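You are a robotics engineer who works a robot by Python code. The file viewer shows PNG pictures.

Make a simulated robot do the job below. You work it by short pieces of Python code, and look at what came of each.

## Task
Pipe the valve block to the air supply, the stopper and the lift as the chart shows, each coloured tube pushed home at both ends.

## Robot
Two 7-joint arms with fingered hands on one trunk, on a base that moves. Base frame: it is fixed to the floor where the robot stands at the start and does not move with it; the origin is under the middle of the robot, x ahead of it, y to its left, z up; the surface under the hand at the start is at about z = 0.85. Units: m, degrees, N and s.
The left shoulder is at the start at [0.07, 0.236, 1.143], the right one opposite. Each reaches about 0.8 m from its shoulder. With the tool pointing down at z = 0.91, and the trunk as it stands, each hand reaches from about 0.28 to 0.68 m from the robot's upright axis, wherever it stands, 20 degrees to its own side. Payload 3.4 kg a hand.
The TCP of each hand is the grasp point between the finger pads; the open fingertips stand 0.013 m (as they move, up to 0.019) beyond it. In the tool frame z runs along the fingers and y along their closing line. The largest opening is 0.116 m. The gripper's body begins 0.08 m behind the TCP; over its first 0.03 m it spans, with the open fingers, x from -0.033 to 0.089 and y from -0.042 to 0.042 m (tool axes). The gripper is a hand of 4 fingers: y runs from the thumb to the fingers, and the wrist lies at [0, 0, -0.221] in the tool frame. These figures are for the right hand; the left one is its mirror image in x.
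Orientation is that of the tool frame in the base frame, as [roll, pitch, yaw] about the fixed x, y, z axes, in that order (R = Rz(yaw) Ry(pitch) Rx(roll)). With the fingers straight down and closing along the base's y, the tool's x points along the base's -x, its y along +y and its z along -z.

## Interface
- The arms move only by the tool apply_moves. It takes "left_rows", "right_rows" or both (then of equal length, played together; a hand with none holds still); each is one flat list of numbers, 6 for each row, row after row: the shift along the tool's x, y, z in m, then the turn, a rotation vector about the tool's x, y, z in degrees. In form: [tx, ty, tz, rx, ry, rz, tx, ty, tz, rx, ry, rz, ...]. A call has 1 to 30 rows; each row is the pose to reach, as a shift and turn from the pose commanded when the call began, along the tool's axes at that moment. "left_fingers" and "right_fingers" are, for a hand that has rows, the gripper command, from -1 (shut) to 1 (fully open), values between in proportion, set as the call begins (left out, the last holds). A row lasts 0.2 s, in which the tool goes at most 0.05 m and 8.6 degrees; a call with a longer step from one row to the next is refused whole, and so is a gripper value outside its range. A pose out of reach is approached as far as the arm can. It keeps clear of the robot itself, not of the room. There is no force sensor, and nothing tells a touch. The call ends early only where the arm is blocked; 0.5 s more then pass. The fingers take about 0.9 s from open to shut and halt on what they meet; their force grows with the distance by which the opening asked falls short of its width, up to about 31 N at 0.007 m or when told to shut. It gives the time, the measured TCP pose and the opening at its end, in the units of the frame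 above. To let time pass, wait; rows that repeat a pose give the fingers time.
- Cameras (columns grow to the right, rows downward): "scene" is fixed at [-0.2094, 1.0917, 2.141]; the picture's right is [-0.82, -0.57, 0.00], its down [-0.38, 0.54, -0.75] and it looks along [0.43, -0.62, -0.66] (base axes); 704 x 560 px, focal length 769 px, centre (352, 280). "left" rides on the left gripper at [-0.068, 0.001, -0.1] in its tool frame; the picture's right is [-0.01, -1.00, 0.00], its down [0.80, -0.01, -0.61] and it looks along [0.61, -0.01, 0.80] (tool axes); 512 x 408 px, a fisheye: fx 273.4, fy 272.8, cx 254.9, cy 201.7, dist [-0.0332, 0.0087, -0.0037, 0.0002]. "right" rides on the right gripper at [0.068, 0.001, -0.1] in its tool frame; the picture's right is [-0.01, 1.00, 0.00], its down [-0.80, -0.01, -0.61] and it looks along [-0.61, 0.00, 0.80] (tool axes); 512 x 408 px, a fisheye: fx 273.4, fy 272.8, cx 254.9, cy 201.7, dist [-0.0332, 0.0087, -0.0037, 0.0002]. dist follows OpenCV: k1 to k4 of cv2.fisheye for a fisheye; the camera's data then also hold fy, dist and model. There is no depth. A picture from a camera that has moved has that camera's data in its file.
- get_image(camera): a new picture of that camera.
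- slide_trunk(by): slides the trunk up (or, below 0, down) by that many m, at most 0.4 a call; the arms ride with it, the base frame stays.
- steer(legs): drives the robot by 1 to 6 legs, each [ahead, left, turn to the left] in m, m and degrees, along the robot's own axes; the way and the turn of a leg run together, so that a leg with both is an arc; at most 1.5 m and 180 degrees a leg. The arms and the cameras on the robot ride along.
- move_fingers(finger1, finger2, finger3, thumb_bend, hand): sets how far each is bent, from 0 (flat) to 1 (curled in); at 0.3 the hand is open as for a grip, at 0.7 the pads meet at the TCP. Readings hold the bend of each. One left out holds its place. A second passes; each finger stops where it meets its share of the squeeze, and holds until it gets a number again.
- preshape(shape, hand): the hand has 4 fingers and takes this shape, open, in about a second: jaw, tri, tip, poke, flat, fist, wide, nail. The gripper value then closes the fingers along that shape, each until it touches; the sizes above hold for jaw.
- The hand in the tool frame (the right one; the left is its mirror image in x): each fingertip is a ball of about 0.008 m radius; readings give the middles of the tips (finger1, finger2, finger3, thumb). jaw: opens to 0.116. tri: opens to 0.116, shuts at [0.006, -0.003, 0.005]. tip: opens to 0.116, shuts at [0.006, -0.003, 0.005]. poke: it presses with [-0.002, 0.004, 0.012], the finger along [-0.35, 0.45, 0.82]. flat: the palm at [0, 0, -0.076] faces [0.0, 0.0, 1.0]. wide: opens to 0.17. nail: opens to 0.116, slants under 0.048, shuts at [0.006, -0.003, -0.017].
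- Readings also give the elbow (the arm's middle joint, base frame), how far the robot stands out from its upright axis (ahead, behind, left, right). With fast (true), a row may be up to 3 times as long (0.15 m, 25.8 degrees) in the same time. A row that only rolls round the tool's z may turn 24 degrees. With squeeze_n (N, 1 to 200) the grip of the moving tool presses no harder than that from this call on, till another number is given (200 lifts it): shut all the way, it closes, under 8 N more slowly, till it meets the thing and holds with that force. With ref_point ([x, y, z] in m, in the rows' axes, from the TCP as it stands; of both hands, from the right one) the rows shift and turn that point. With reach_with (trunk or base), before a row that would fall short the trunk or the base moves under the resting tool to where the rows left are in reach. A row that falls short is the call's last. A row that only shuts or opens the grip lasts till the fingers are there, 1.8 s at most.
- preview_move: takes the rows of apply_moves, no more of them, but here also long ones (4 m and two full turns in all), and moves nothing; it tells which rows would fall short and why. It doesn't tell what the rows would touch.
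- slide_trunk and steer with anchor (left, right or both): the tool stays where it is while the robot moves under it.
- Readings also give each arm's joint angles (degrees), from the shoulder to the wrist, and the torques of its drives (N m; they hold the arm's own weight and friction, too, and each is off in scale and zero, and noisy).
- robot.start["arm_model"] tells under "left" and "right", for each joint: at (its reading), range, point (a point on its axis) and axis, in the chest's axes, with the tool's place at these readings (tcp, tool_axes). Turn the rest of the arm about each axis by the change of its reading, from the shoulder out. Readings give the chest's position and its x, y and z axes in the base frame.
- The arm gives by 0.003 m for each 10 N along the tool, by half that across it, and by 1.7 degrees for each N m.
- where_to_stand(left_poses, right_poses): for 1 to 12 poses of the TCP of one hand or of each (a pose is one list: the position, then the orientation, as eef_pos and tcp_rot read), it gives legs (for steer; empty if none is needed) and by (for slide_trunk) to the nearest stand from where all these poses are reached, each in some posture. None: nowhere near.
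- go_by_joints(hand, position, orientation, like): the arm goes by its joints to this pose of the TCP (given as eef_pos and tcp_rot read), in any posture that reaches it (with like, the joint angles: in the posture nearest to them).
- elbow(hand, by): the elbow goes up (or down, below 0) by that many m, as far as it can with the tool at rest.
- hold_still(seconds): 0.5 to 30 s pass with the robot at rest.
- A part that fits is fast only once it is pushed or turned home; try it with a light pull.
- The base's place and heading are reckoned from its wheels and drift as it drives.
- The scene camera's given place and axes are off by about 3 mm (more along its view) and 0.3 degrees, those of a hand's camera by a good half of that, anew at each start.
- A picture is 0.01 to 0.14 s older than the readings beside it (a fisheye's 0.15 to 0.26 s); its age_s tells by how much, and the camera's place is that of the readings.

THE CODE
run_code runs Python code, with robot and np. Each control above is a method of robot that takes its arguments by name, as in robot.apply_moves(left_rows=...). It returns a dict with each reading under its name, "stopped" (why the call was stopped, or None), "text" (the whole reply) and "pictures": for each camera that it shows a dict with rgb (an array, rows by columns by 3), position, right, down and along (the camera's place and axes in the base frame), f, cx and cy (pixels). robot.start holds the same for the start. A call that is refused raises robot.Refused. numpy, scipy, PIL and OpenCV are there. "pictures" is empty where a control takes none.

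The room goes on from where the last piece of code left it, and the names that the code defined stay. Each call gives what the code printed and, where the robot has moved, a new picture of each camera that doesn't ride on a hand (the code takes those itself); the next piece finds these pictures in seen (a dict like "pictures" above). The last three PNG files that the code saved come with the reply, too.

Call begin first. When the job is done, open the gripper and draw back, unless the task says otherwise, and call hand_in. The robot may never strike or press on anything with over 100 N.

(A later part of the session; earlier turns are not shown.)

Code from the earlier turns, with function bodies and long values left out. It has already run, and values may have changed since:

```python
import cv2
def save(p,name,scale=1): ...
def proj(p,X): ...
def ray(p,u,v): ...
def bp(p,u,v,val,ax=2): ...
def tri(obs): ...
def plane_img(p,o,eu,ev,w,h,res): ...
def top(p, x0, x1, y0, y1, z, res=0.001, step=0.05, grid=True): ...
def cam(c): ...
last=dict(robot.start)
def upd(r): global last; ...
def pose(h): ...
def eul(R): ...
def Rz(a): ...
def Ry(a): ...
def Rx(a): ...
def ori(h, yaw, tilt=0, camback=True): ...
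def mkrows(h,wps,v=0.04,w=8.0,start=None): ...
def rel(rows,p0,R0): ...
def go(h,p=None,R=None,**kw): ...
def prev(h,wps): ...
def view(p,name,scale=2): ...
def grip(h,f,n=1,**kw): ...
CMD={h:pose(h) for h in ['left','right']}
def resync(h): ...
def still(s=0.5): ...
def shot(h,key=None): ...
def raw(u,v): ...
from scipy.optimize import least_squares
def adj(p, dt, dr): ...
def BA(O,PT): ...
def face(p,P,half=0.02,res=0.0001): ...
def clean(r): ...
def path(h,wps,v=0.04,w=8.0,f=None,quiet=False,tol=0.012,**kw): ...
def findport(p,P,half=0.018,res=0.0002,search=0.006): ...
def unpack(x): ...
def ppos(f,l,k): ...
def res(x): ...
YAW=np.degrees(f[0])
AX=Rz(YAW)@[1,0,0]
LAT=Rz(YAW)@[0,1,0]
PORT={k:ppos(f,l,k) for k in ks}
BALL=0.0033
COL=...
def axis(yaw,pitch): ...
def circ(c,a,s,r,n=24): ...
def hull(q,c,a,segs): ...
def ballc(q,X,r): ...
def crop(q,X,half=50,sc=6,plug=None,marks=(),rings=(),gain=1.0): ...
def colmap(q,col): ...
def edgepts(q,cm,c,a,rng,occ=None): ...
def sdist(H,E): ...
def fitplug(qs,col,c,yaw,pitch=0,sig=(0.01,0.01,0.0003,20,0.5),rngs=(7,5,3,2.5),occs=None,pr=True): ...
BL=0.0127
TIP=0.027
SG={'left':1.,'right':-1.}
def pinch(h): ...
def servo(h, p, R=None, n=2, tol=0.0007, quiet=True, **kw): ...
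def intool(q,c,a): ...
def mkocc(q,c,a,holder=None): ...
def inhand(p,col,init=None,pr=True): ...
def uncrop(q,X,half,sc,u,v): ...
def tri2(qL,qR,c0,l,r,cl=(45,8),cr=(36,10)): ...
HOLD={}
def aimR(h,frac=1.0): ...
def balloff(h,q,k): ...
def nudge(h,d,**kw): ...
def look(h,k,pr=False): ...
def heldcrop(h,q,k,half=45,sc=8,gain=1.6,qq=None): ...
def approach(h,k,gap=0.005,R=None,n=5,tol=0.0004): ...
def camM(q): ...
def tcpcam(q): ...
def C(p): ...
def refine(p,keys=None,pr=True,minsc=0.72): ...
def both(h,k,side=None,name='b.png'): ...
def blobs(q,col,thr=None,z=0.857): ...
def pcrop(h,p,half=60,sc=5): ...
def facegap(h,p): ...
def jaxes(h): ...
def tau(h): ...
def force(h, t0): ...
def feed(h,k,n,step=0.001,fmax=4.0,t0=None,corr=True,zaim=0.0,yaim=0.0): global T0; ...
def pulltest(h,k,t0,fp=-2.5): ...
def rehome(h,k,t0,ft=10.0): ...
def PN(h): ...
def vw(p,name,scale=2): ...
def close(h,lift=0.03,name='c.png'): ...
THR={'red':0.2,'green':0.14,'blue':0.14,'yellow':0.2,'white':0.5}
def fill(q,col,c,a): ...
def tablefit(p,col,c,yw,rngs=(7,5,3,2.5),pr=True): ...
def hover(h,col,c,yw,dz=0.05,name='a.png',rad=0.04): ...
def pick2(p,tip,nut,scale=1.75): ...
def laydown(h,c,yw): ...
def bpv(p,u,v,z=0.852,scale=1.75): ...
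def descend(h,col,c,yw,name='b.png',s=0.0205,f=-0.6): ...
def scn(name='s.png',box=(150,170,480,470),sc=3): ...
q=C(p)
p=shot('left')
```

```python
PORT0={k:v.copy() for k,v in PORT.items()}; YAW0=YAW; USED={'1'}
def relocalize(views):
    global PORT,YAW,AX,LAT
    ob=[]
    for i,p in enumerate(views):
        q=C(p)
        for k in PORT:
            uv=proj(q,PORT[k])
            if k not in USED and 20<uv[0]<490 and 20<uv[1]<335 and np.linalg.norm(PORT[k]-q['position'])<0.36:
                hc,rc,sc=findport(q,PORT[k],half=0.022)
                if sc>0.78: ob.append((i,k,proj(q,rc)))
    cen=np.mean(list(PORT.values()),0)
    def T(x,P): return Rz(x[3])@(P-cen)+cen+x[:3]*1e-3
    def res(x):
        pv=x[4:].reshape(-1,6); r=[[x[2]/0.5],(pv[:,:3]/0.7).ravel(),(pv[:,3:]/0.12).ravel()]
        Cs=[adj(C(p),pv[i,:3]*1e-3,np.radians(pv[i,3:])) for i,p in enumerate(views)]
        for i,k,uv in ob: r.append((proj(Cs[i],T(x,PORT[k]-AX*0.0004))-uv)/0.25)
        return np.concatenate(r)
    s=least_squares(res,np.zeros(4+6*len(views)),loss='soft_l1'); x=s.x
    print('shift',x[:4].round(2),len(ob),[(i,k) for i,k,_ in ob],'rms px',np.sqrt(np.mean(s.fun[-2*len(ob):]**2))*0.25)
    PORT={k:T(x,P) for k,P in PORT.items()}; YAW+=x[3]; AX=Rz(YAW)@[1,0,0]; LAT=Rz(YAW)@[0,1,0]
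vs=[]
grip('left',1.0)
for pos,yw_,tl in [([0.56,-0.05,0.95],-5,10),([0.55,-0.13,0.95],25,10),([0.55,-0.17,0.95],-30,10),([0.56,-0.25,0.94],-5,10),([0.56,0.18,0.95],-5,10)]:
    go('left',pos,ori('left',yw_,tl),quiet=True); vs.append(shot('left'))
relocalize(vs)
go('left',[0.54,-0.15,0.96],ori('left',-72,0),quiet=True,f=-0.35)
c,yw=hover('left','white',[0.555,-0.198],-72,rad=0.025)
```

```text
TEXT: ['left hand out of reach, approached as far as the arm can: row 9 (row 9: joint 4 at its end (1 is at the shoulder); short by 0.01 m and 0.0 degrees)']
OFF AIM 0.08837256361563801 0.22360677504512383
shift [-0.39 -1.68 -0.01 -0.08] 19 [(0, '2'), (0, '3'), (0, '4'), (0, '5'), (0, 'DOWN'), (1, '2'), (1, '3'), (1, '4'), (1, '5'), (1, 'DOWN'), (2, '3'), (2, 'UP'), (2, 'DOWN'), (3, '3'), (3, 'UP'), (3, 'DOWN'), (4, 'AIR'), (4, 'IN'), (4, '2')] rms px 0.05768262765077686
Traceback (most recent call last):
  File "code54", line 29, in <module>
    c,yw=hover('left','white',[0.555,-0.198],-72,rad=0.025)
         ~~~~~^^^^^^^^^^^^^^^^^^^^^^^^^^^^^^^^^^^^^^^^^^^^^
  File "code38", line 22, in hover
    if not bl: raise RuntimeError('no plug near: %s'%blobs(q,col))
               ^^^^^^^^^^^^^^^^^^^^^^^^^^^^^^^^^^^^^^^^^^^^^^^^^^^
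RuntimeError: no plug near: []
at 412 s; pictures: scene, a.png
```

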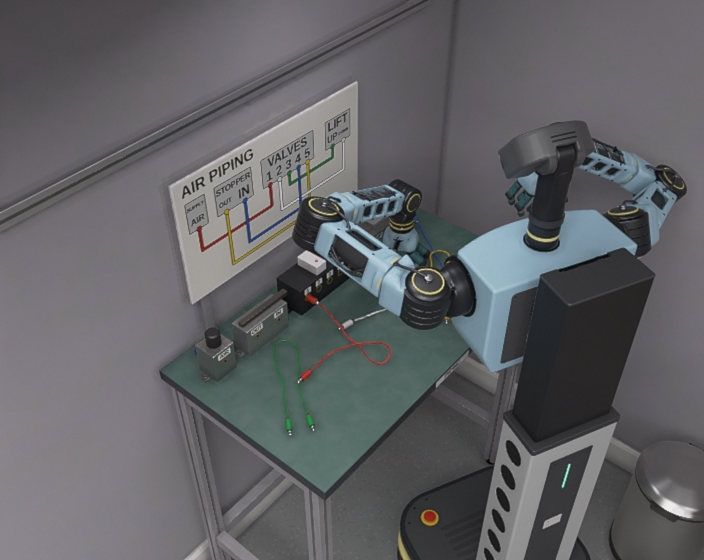

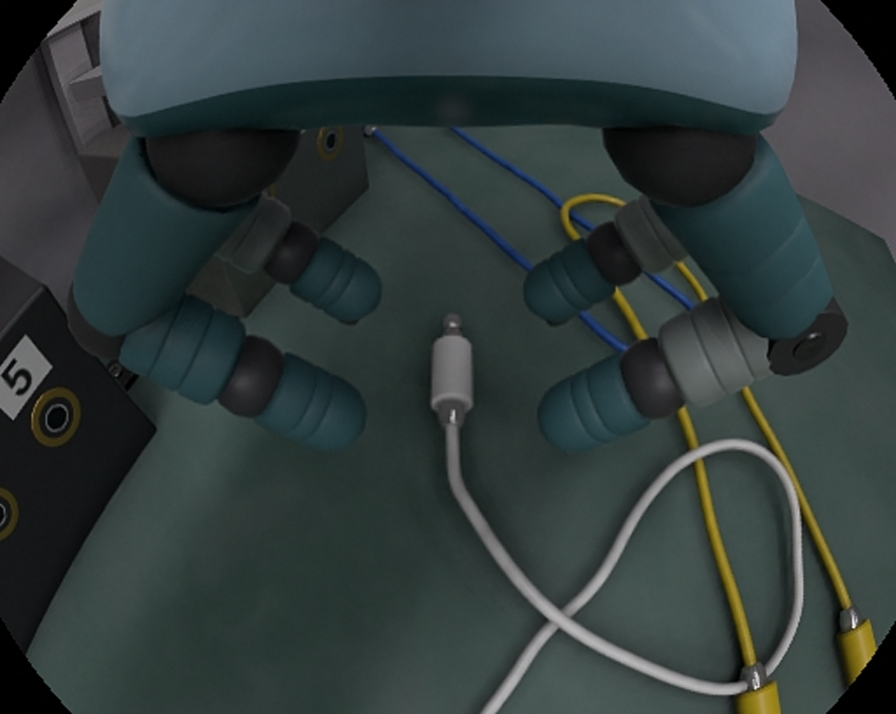

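```python
def colmap(q,col):
    f=q['rgb'].astype(np.float32)
    if col=='white': return f[...,0]/np.median(f[100:260,190:320,0])*0.25
    return COL[col](f[...,0],f[...,1],f[...,2])
THR['white']=0.42
_blobs=blobs
def blobs(q,col,thr=None,z=0.857): return _blobs(q,col,THR[col] if thr is None else thr,z)
c,yw=hover('left','white',[0.555,-0.198],-72,rad=0.025)
c,yw=descend('left','white',c,yw,s=0.020)
```

```text
fit [ 0.5552 -0.1947  0.857 ] [-71.4   0.1] n [78] bias [-0.22] med 0.11px
left servo err [-0.5  0.8 -1.3] cmd-p [ 0.1  0.6 -1.1]
fit [ 0.5558 -0.1972  0.8571] [-71.4   0.2] n [93] bias [0.1] med 0.12px
 in tool [ 21.   -0.3 -10.8] yaw -0.1 z 0.8456 cmd 0.8444
 in tool [ 19.5   0.5 -15.1] yaw -0.3 z 0.8426 cmd 0.8417
 in tool [ 19.2  -0.4 -15.2] yaw -0.2 z 0.8421 cmd 0.8417
at 420 s; pictures: scene, a.png, b.png
```

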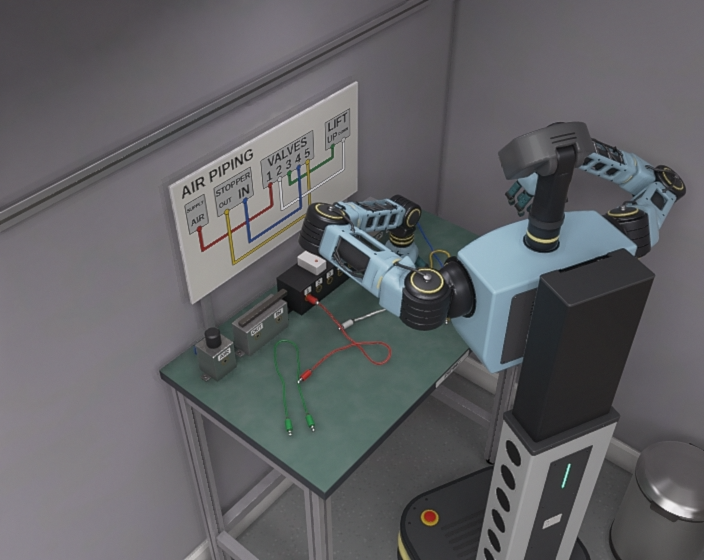

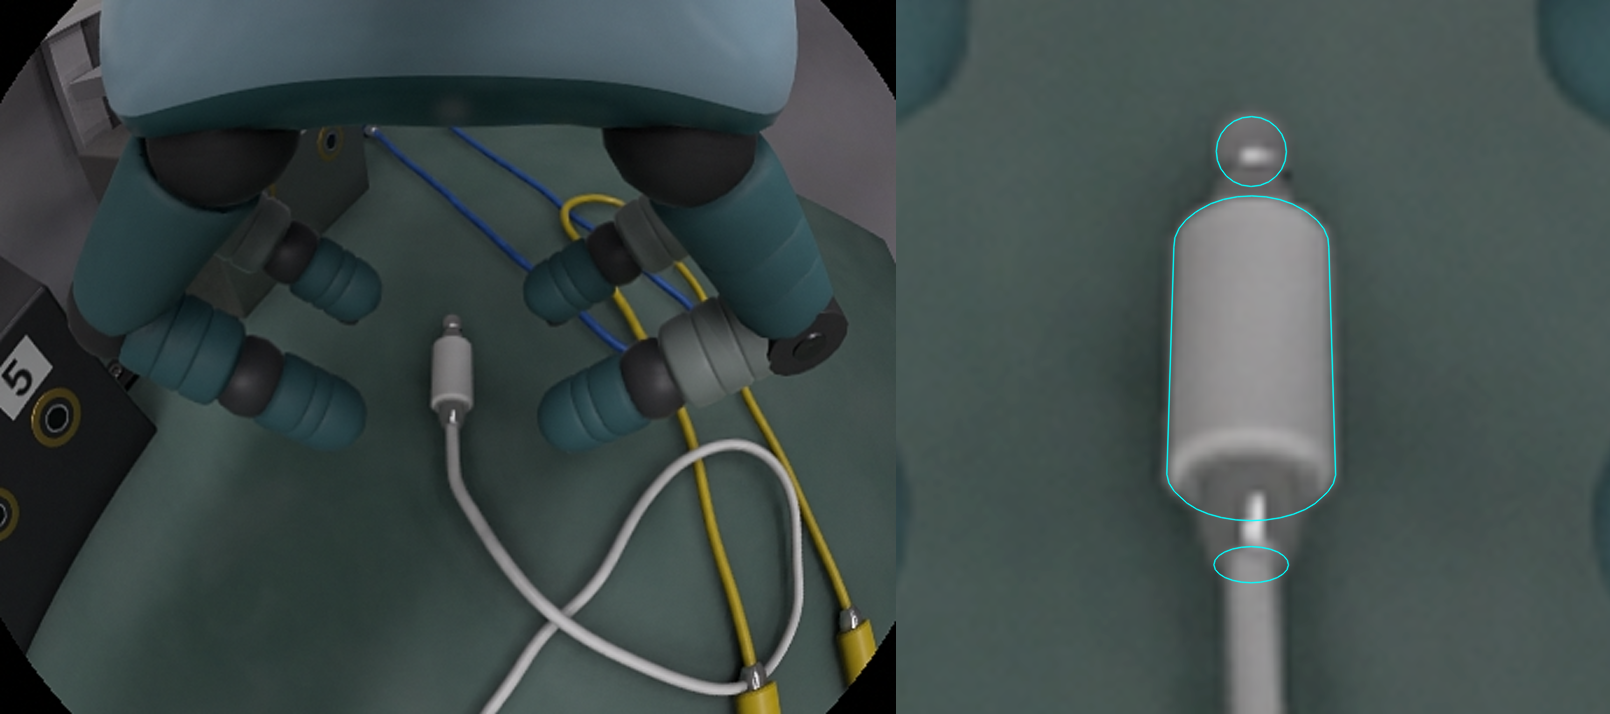

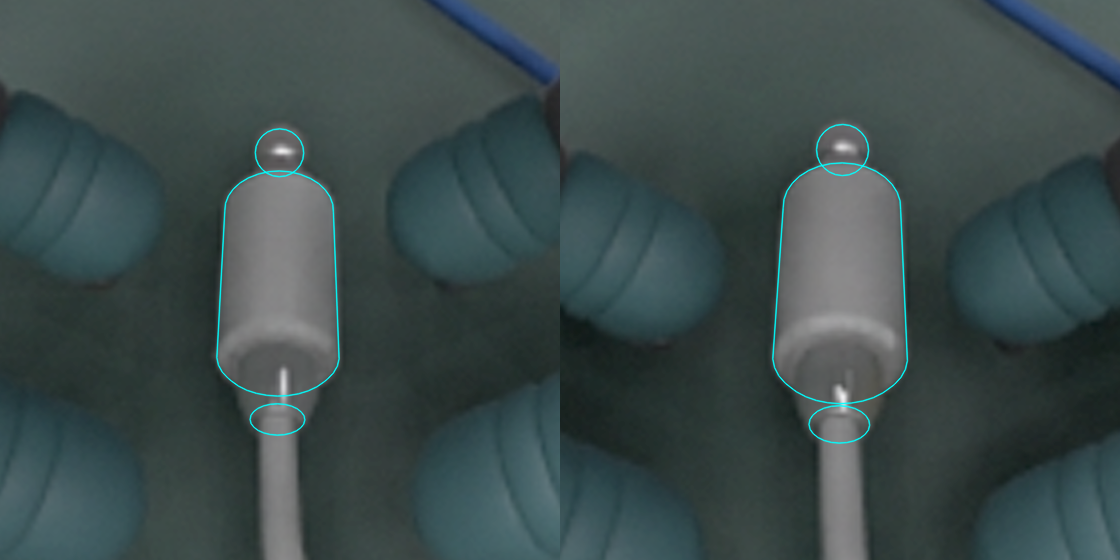

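```python
def fz(h,t0):
    ax,pts,tcp=jaxes(h); J=np.cross(ax,tcp-pts); d=tau(h)-t0
    w=np.array([1,1,1,1,8,8,1.]); return np.linalg.lstsq(J*w[:,None],d*w,rcond=None)[0]
def touch(h,n=4):
    still(0.5); t0=tau(h)
    for i in range(n):
        p=shot(h); z=(C(p)['tcp'][0][2]+p['tcp'][0][2])/2; F=fz(h,t0)
        print('  z %.4f cmd %.4f F'%(z,CMD[h][0][2]),F.round(1))
        if z-CMD[h][0][2]>0.0022 or i==n-1: break
        nudge(h,[0,0,-0.001])
touch('left')
p=close('left')
```

```text
z 0.8420 cmd 0.8417 F [-0.   0.  -0.3]
  z 0.8419 cmd 0.8407 F [ 0.4  0.6 -0.9]
  z 0.8419 cmd 0.8397 F [ 0.8 -0.1 -4.1]
  z 0.8413 cmd 0.8387 F [-0.1 -1.4 -5.3]
[[-0.019, 0.01, -0.0179], [0.0191, 0.0123, -0.0181], [0.0189, -0.0116, -0.0179], [-0.0183, -0.0073, -0.0179]]
[ 0.0191  0.0123 -0.0181  0.0189 -0.0116 -0.0179]
at 429 s; pictures: scene, c.png
```

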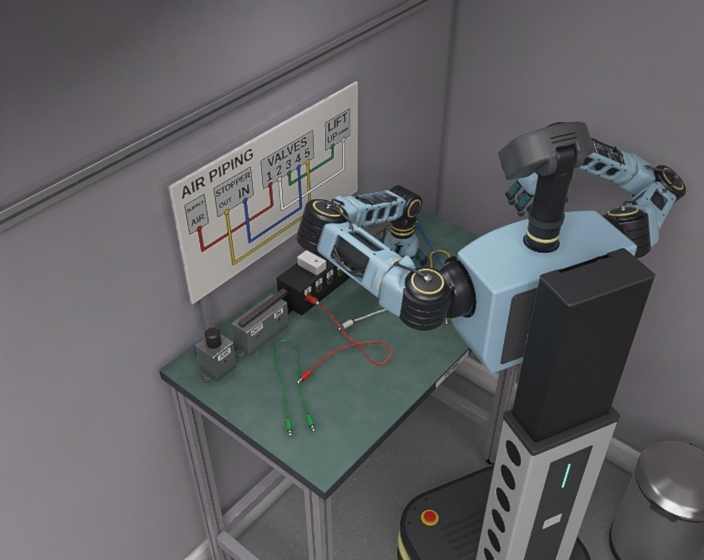

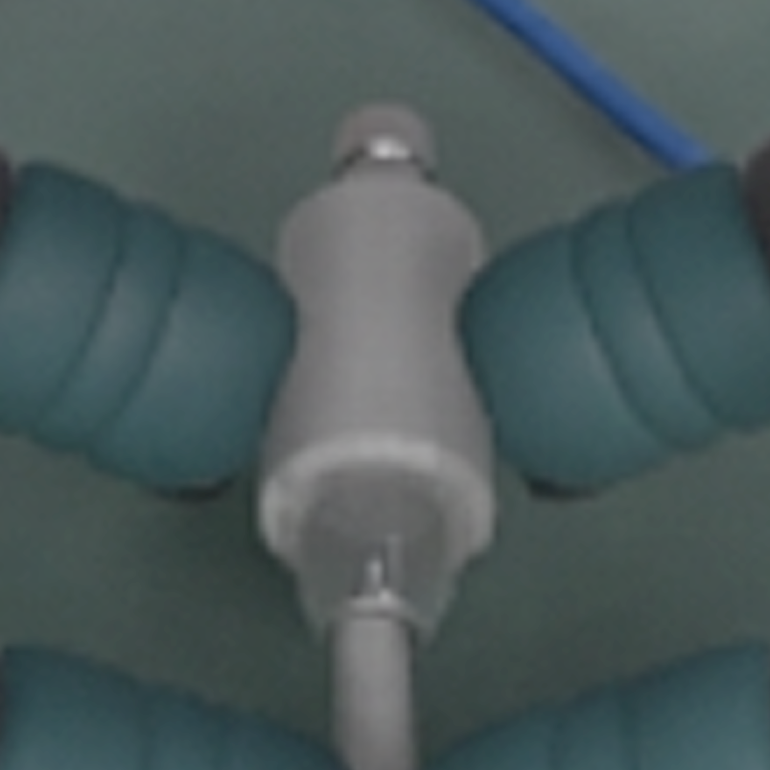

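```python
def stage(h,k,gap=0.022,via=()):
    R=ori(h,YAW,0); T=PORT[k]-AX*(0.0195+TIP+gap)+[0,0,-0.0155]
    r=path(h,list(via)+[(T,R)],v=0.015,w=5)
    return gridshot(h)
def gridshot(h,name='b.png'):
    global GQ,GC
    p=shot(h); q=refine(p); P,Rr=q['tcp']; c0=P+Rr@np.array([0.019*SG[h],0,-0.0145]); GQ,GC=q,c0
    print(p['tips'].ravel())
    save(crop(q,c0,50,9,gain=1.5),name); return p
p=stage('left','DOWN',via=[([0.55,-0.21,0.89],ori('left',-45,0))]); vw(p,'a.png',1.5)
```

```text
left at [ 0.5749 -0.2756  0.8807] [-179.9    0.1   -4.5] err [ 0.7 -1.5  1.2] [0.1 0.1 0.1] w 0.0022 j [95.8, 5.9, -112.4, 66.9, 104.5, -72.5, -6.8]
refine left ['5', 'DOWN'] [-0.68 -0.18  0.02  0.01 -0.03  0.01] [ 0. -0. -0. -0.]
[-0.019   0.01   -0.0179  0.0184  0.0116 -0.0179  0.0189 -0.0116 -0.0179 -0.0189 -0.0074 -0.0169]
at 439 s; pictures: scene, b.png, a.png
```

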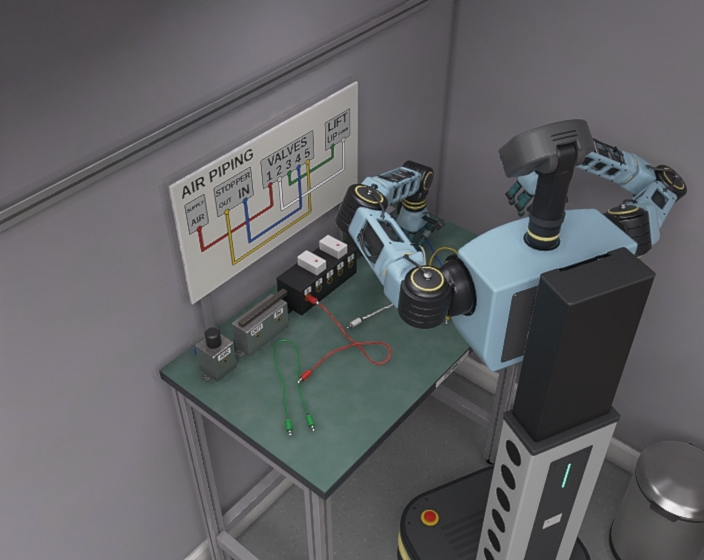

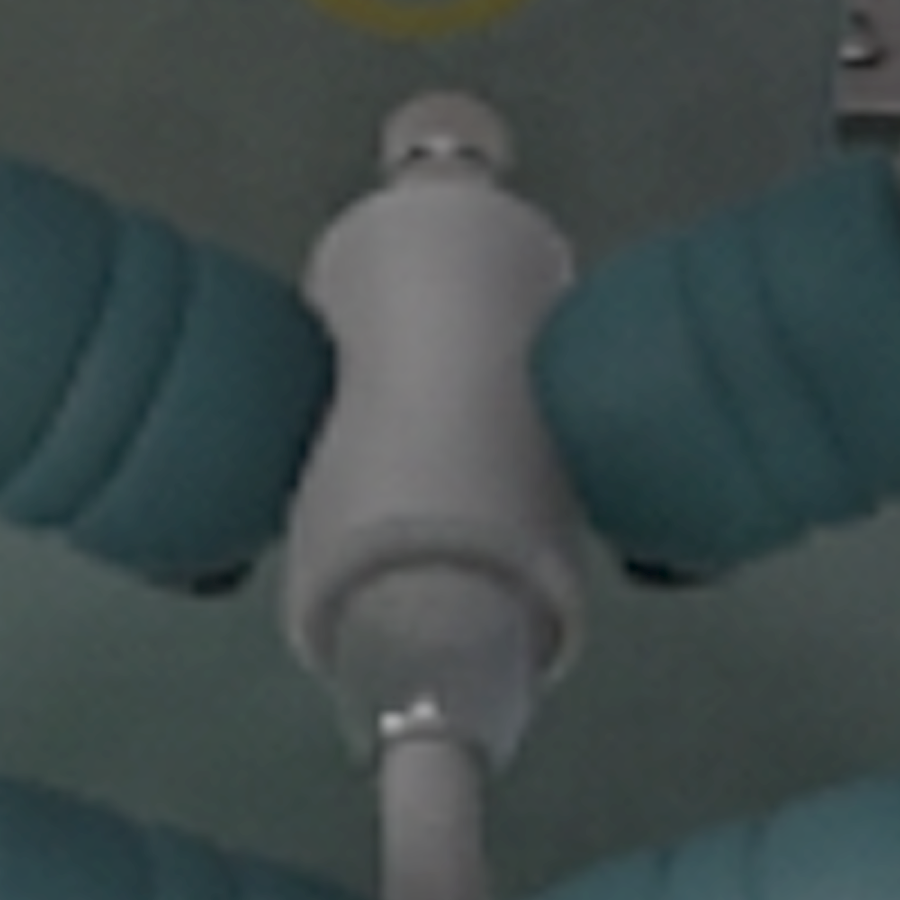

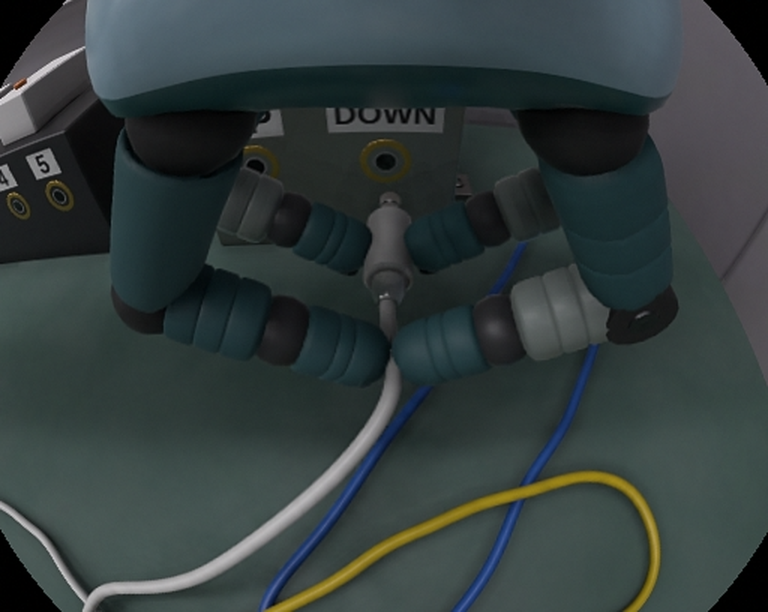

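```python
def setheld(h,col,ball,nut,zc,name='a.png'):
    q=GQ; P,Rr=q['tcp']; ub=uncrop(q,GC,50,9,*ball); un=uncrop(q,GC,50,9,*nut)
    def model(x):
        c=np.array([x[0]*1e-3,x[1]*1e-3,zc]); a=np.array([SG[h],np.radians(x[2]),np.radians(x[3])]); a/=np.linalg.norm(a); return c,a
    def res(x):
        c,a=model(x); return np.concatenate([proj(q,P+Rr@(c+a*(TIP-BALL)))-ub,proj(q,P+Rr@(c-a*0.0209))-un])
    s=least_squares(res,[19*SG[h],0,0,0]); c,a=model(s.x); print('centre',s.x[:2].round(1),'yaw, nose-down',s.x[2:].round(1))
    HOLD[h]=dict(ball=c+a*(TIP-BALL),a=a,col=col)
    save(crop(q,GC,50,6,gain=1.5,plug=(P+Rr@c,Rr@a)),name)
setheld('left','white',(447,153),(432,762),-0.0158)
Rn=aimR('left',1.0); print(eul(Rn))
p,q,o=approach('left','DOWN',0.004,Rn,n=6,tol=0.0003)
both('left','DOWN');
```

```text
centre [18.8 -0.5] yaw, nose-down [0.8 1.3]
[180.      -1.2591  -3.7701]
 off [-7.57 -1.06  0.09]
 off [-5.17 -0.32 -0.54]
 off [-4.11 -0.54  0.76]
 off [-4.49  0.3   0.36]
 off [-4.03  0.2  -0.15]
off [-4.03  0.2  -0.15] pose-cmd [-1.   0.7  0.2] ['5', 'DOWN'] [ 0.0184  0.0116 -0.0179  0.0189 -0.0116 -0.0179]
at 456 s; pictures: scene, a.png, b.png
```

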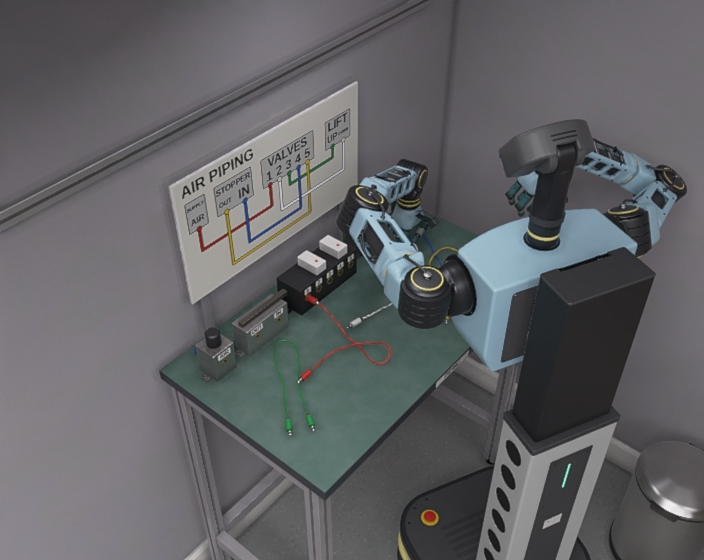

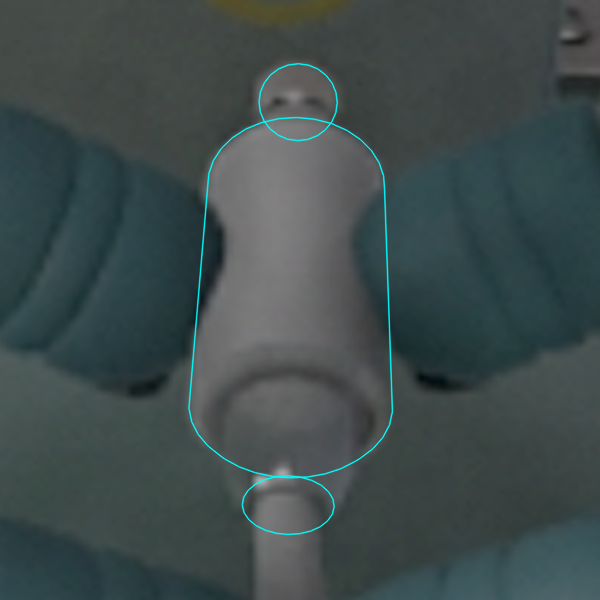

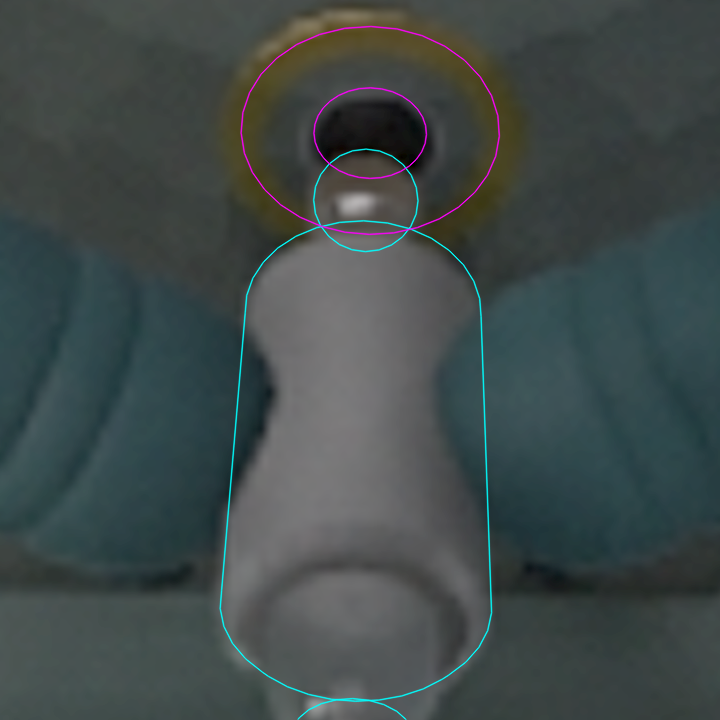

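```python
HOLD['left']['ball']=HOLD['left']['ball']+[0,0,0.0003]
p,q,o,F=feed('left','DOWN',8,step=0.0014,fmax=3.5)
both('left','DOWN');
```

```text
off [-2.27  0.39 -0.12] F [ 0.2 -0.1] ['5', 'DOWN'] w 23.2
  off [-0.73 -0.43  0.01] F [0.2 0.1] ['5', 'DOWN'] w 23.2
  off [ 0.5  -0.26 -0.27] F [ 0.1 -0. ] ['5', 'DOWN'] w 22.7
  off [ 0.85 -0.35  0.39] F [0.8 0.6] ['5', 'DOWN'] w 22.7
  off [ 2.45 -0.38  0.07] F [1.4 0.3] ['5', 'DOWN'] w 22.7
  off [ 3.38 -0.66  0.43] F [2.8 0.7] ['5', 'DOWN'] w 22.7
  off [5.08 0.16 0.6 ] F [3.4 0.9] ['5'] w 22.7
  off [ 6.87 -0.36  0.7 ] F [2.8 0.4] ['5'] w 22.7
off [ 6.88 -0.36  0.7 ] pose-cmd [-3.1 -2.1  1.5] ['5'] [ 0.0184  0.0116 -0.0179  0.0186 -0.0111 -0.0188]
at 470 s; pictures: scene, b.png
```

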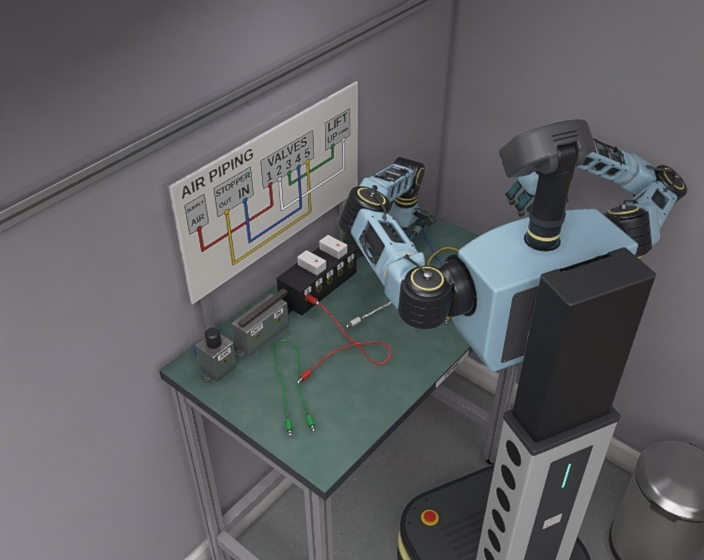

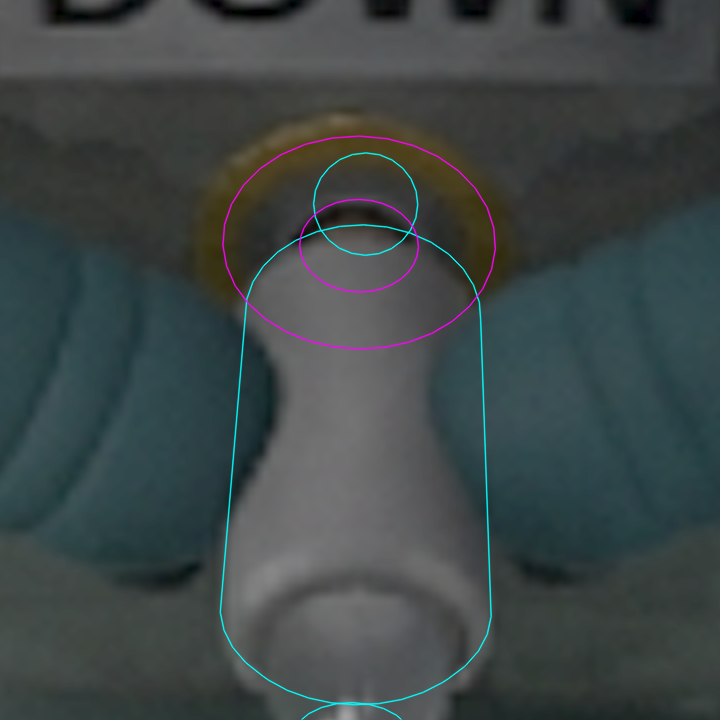

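```python
def pushhome(h,k,t0,n=12,step=0.0015,fmax=13,dz=-0.0002):
    for i in range(n):
        nudge(h,[step,0,dz if i<5 else 0]); p,q,o=look(h,k); F=force(h,t0); w=p['tips'][1,1]-p['tips'][2,1]
        print('  off',(o*1000).round(2),'F',F.round(1),q.get('nports'),'w %.1f'%(w*1000))
        if F[0]>fmax or w<0.019 or (o[0]>0.0138 and F[0]>10.5): break
    return p,q,o,F
nudge('left',[0,0.0002,-0.0006])
p,q,o,F=pushhome('left','DOWN',T0)
both('left','DOWN');
```

```text
off [ 8.35  0.39 -0.31] F [3.5 0.8] ['5'] w 22.7
  off [ 8.92  0.69 -0.4 ] F [4.9 2. ] ['5'] w 22.7
  off [9.25 0.16 0.32] F [6.7 2.5] ['5'] w 22.7
  off [9.83 0.28 0.14] F [8.2 4. ] ['5'] w 23.3
no ports
  off [11.37  0.11  1.09] F [9.7 4. ] None w 23.3
no ports
  off [12.97  0.2   1.23] F [7.6 3.5] None w 23.3
no ports
  off [14.01  0.95 -0.53] F [7.5 4.1] None w 23.3
no ports
  off [14.4   0.74 -0.44] F [10.3  4.3] None w 23.3
no ports
  off [14.63  0.71 -0.3 ] F [11.7  5.2] None w 23.3
no ports
off [14.63  0.8  -0.28] pose-cmd [-7.7 -0.4  2.8] None [ 0.0192  0.0122 -0.019   0.0186 -0.0111 -0.0188]
at 480 s; pictures: scene, b.png
```

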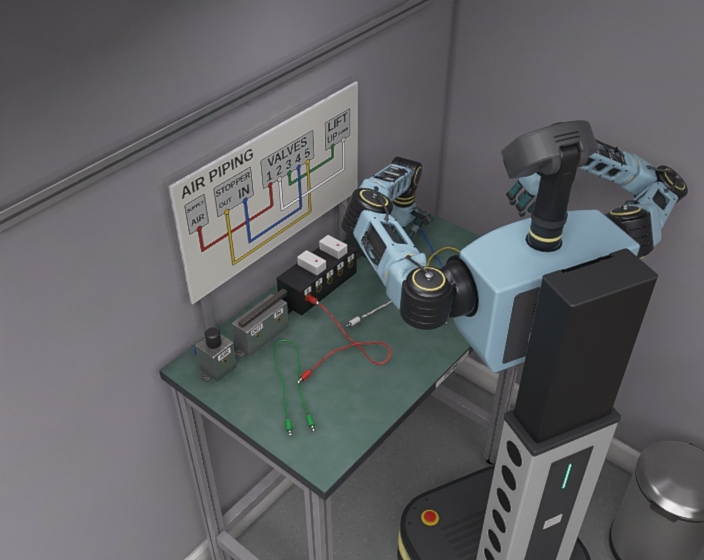

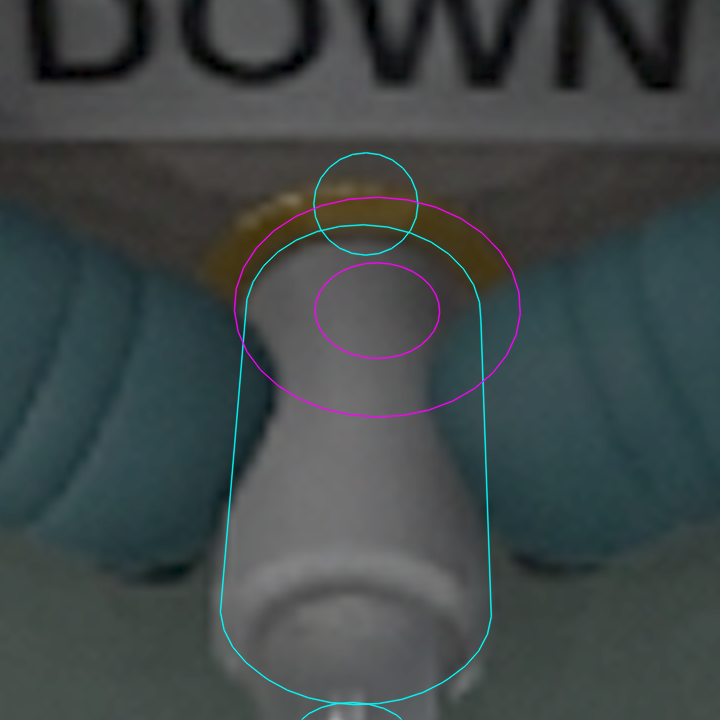

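```python
def finish(h,k,t0,fo=-0.66):
    F=force(h,t0)
    nudge(h,[0.0006,-np.clip(F[1]*0.0003,-0.0015,0.0015),0]); p,q,o=look(h,k); F=force(h,t0); print('  end',(o*1000).round(2),F.round(1))
    nudge(h,[-max(0,F[0]-1)*0.0005,0,0],v=0.002)
    for i in range(8):
        p,q,o=look(h,k); F=force(h,t0); print('  pull',(o*1000).round(2),'F',F.round(1))
        if F[0]<-2.2 or o[0]<0.0115: break
        nudge(h,[-0.001,0,0])
    ok=F[0]<-2.2
    rehome(h,k,t0)
    grip(h,fo); still(0.5)
    nudge(h,[-0.004,0,0.03],v=0.008)
    USED.add(k); return ok
def checkseat(h,k,name='b.png'):
    p=shot(h); q=refine(p,keys=[x for x in PORT if x not in USED]); cs=PORT[k]-AX*BL
    im=cv2.resize(np.ascontiguousarray(p['rgb'][::-1,::-1]),None,fx=720/408,fy=720/408,interpolation=cv2.INTER_CUBIC)
    save(np.hstack([im[:720],crop(q,cs,45,8,gain=1.6,plug=(cs,AX),rings=[PORT[k]])]),name); return p,q
print(finish('left','DOWN',T0))
checkseat('left','DOWN');
```

```text
no ports
  end [15.53  0.14  0.58] [14.1  4. ]
no ports
  pull [13.98 -0.34 -0.34] F [3.2 0.5]
no ports
  pull [13.84 -0.26 -0.38] F [2.  0.3]
no ports
  pull [13.6  -0.14 -0.53] F [-0.1  0. ]
no ports
  pull [13.38 -0.06 -0.65] F [-1.2 -1.4]
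no ports
  pull [13.01  0.17  0.14] F [-3.1 -0.9]
no ports
  home off [15.36  0.2  -0.38] F [10.6  2.6]
no ports
  relaxed [14.32  0.38  1.01] [ 4.7 -1.4]
True
refine left ['5', 'UP'] [ 0.37  0.11 -1.25 -0.01  0.11  0.03] [ 0.1  0.  -0.  -0. ]
at 495 s; pictures: scene, b.png
```

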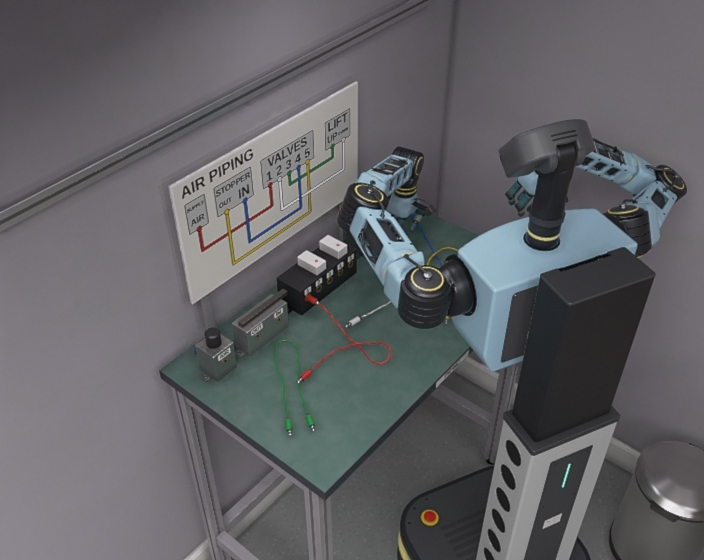

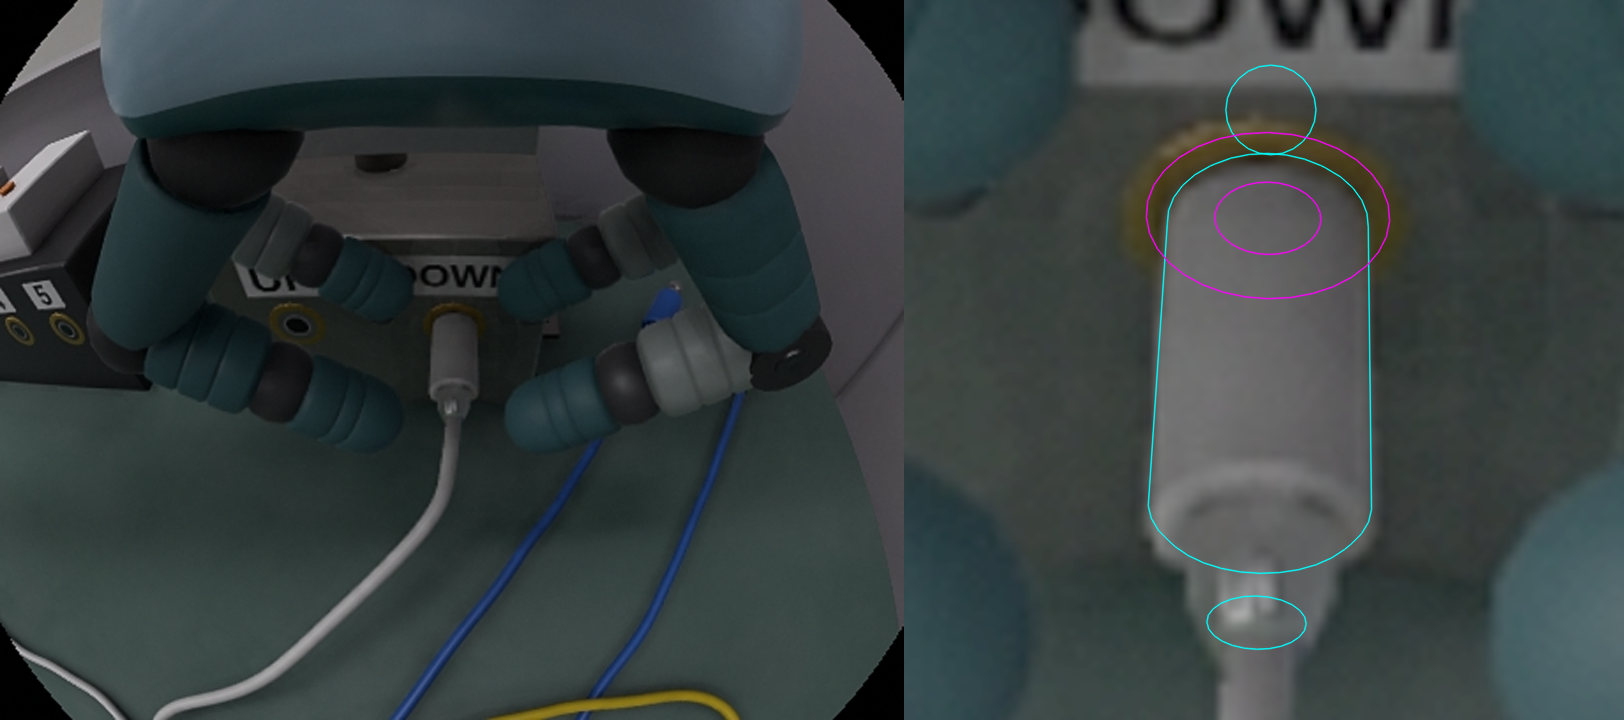

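```python
nudge('left',[-0.03,0,0.05],v=0.02)
go('left',[0.54,-0.05,1.02],ori('left',10,0),f=0.3,quiet=True)
def overview(box=(0.30,0.72,-0.40,0.40)):
    p=shot('left'); vw(p,'a.png',1.75); save(top(C(p),*box,0.855,res=0.0007),'b.png'); return p
p=overview(); print(blobs(C(p),'white'))
```

```text
[(array([ 0.46  , -0.1436,  0.857 ]), np.float64(111.31316397088763), 102), (array([0.412 , 0.1688, 0.857 ]), np.float64(82.60970746074602), 3344), (array([0.4556, 0.1084, 0.857 ]), np.float64(70.71667332066824), 14), (array([0.4464, 0.1267, 0.857 ]), np.float64(127.29279225804827), 11), (array([0.4542, 0.1635, 0.857 ]), np.float64(70.99855700467053), 307), (array([0.4775, 0.1317, 0.857 ]), np.float64(138.46715106714134), 51), (array([0.4668, 0.1972, 0.857 ]), np.float64(-145.09673623884441), 26), (array([0.5521, 0.0202, 0.857 ]), np.float64(75.9939378038879), 85), (array([0.5411, 0.2282, 0.857 ]), np.float64(80.25943502659973), 14), (array([ 0.6567, -0.3154,  0.857 ]), np.float64(168.4401799550702), 32), (array([25.9528, 28.1771,  0.857 ]), np.float64(47.546565720458666), 10273), (array([ 0.8227, -0.41  ,  0.857 ]), np.float64(157.07617218840016), 1159), (array([0.6861, 0.0681, 0.857 ]), np.float64(179.099788191009), 12), (array([ 0.8035, -0.1129,  0.857 ]), np.float64(178.06421506979555), 1282), (array([0.8128, 0.0082, 0.857 ]), np.float64(179.27372911915975), 1140), (array([ 2.0029, -1.0629,  0.857 ]), np.float64(147.81292478174615), 3169), (array([0.9374, 0.1073, 0.857 ]), np.float64(92.57382372727487), 781), (array([ 1.0827, -0.1227,  0.857 ]), np.float64(91.05755079441165), 30), (array([-9.7694,  5.337 ,  0.857 ]), np.float64(152.03786995567802), 35)]
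at 499 s; pictures: scene, a.png, b.png
```

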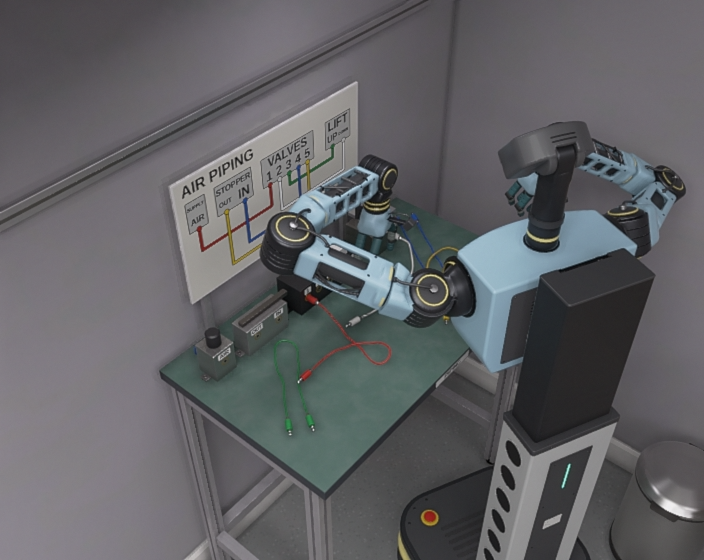

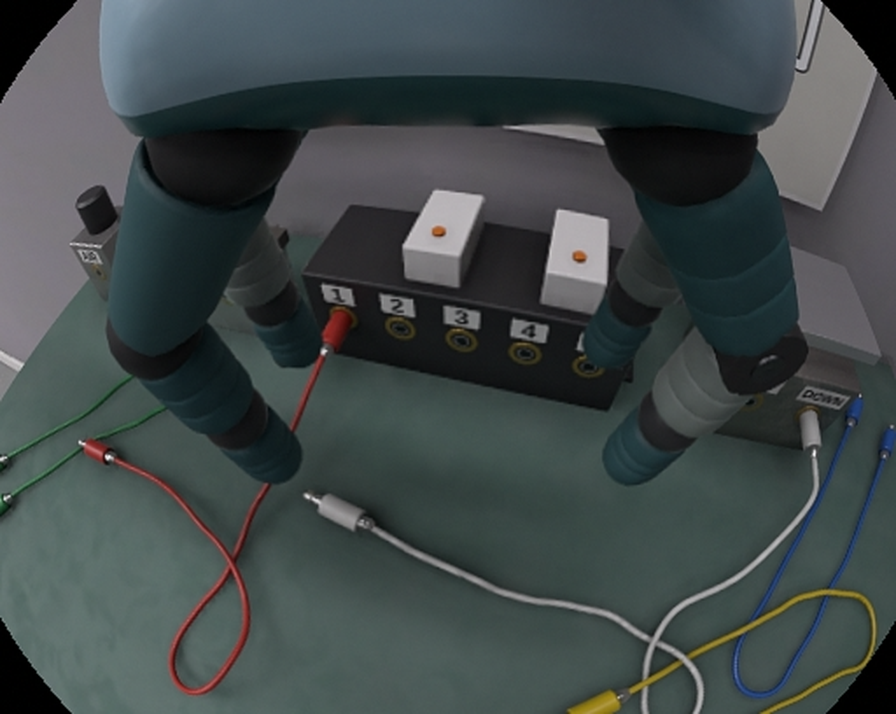

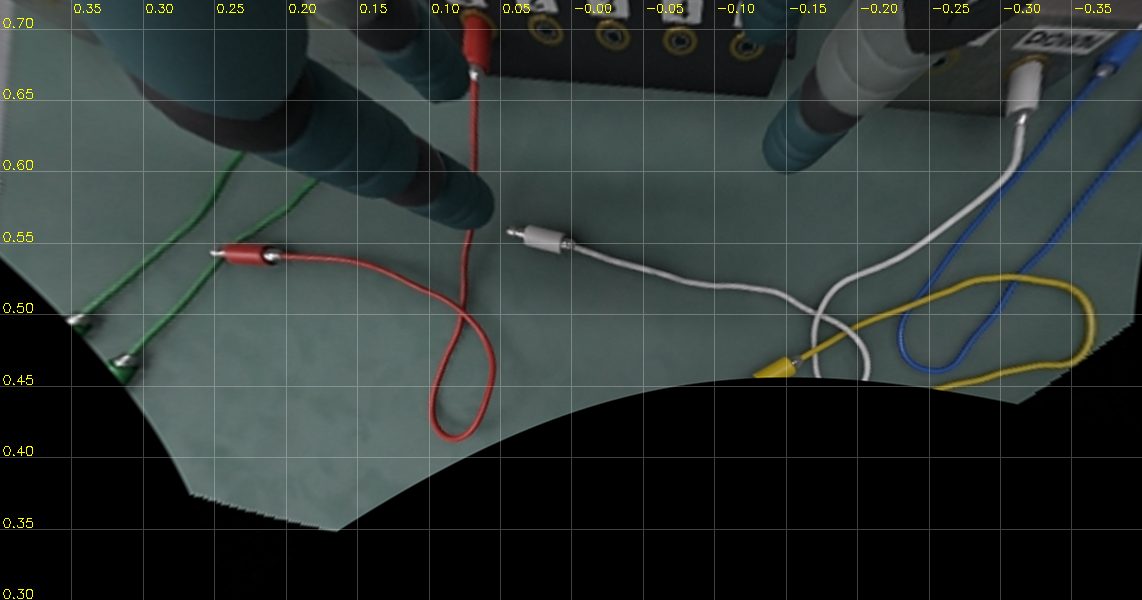

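```python
def close(h,lift=0.03,name='c.png',sq=10):
    grip(h,-1,squeeze_n=sq); still(1.0); print(last[h+'_fingertips'])
    go(h,CMD[h][0]+[0,0,lift],None,v=0.007,quiet=True)
    p=shot(h); print(p['tips'][1:3].ravel()); save(pcrop(h,p,55,7),name); return p
go('left',[0.54,-0.02,0.96],ori('left',76,0),f=-0.35,quiet=True)
c,yw=hover('left','white',[0.552,0.020],76,rad=0.02)
c,yw=descend('left','white',c,yw,s=0.0205)
touch('left')
```

```text
fit [0.5518 0.0157 0.857 ] [75.9 -0. ] n [60] bias [0.05] med 0.11px
left servo err [-0.4 -0.2  1.4] cmd-p [-0.1  0.5 -1.5]
fit [0.5517 0.0172 0.8571] [76.5  0. ] n [76] bias [0.23] med 0.15px
 in tool [ 20.2   0.  -11.4] yaw -0.6 z 0.8454 cmd 0.8431
 in tool [ 19.6   0.3 -14.8] yaw -1.2 z 0.8428 cmd 0.8406
  z 0.8428 cmd 0.8406 F [-0.  -0.   0.1]
  z 0.8426 cmd 0.8396 F [-0.   0.2 -1.2]
at 511 s; pictures: scene, a.png, b.png
```

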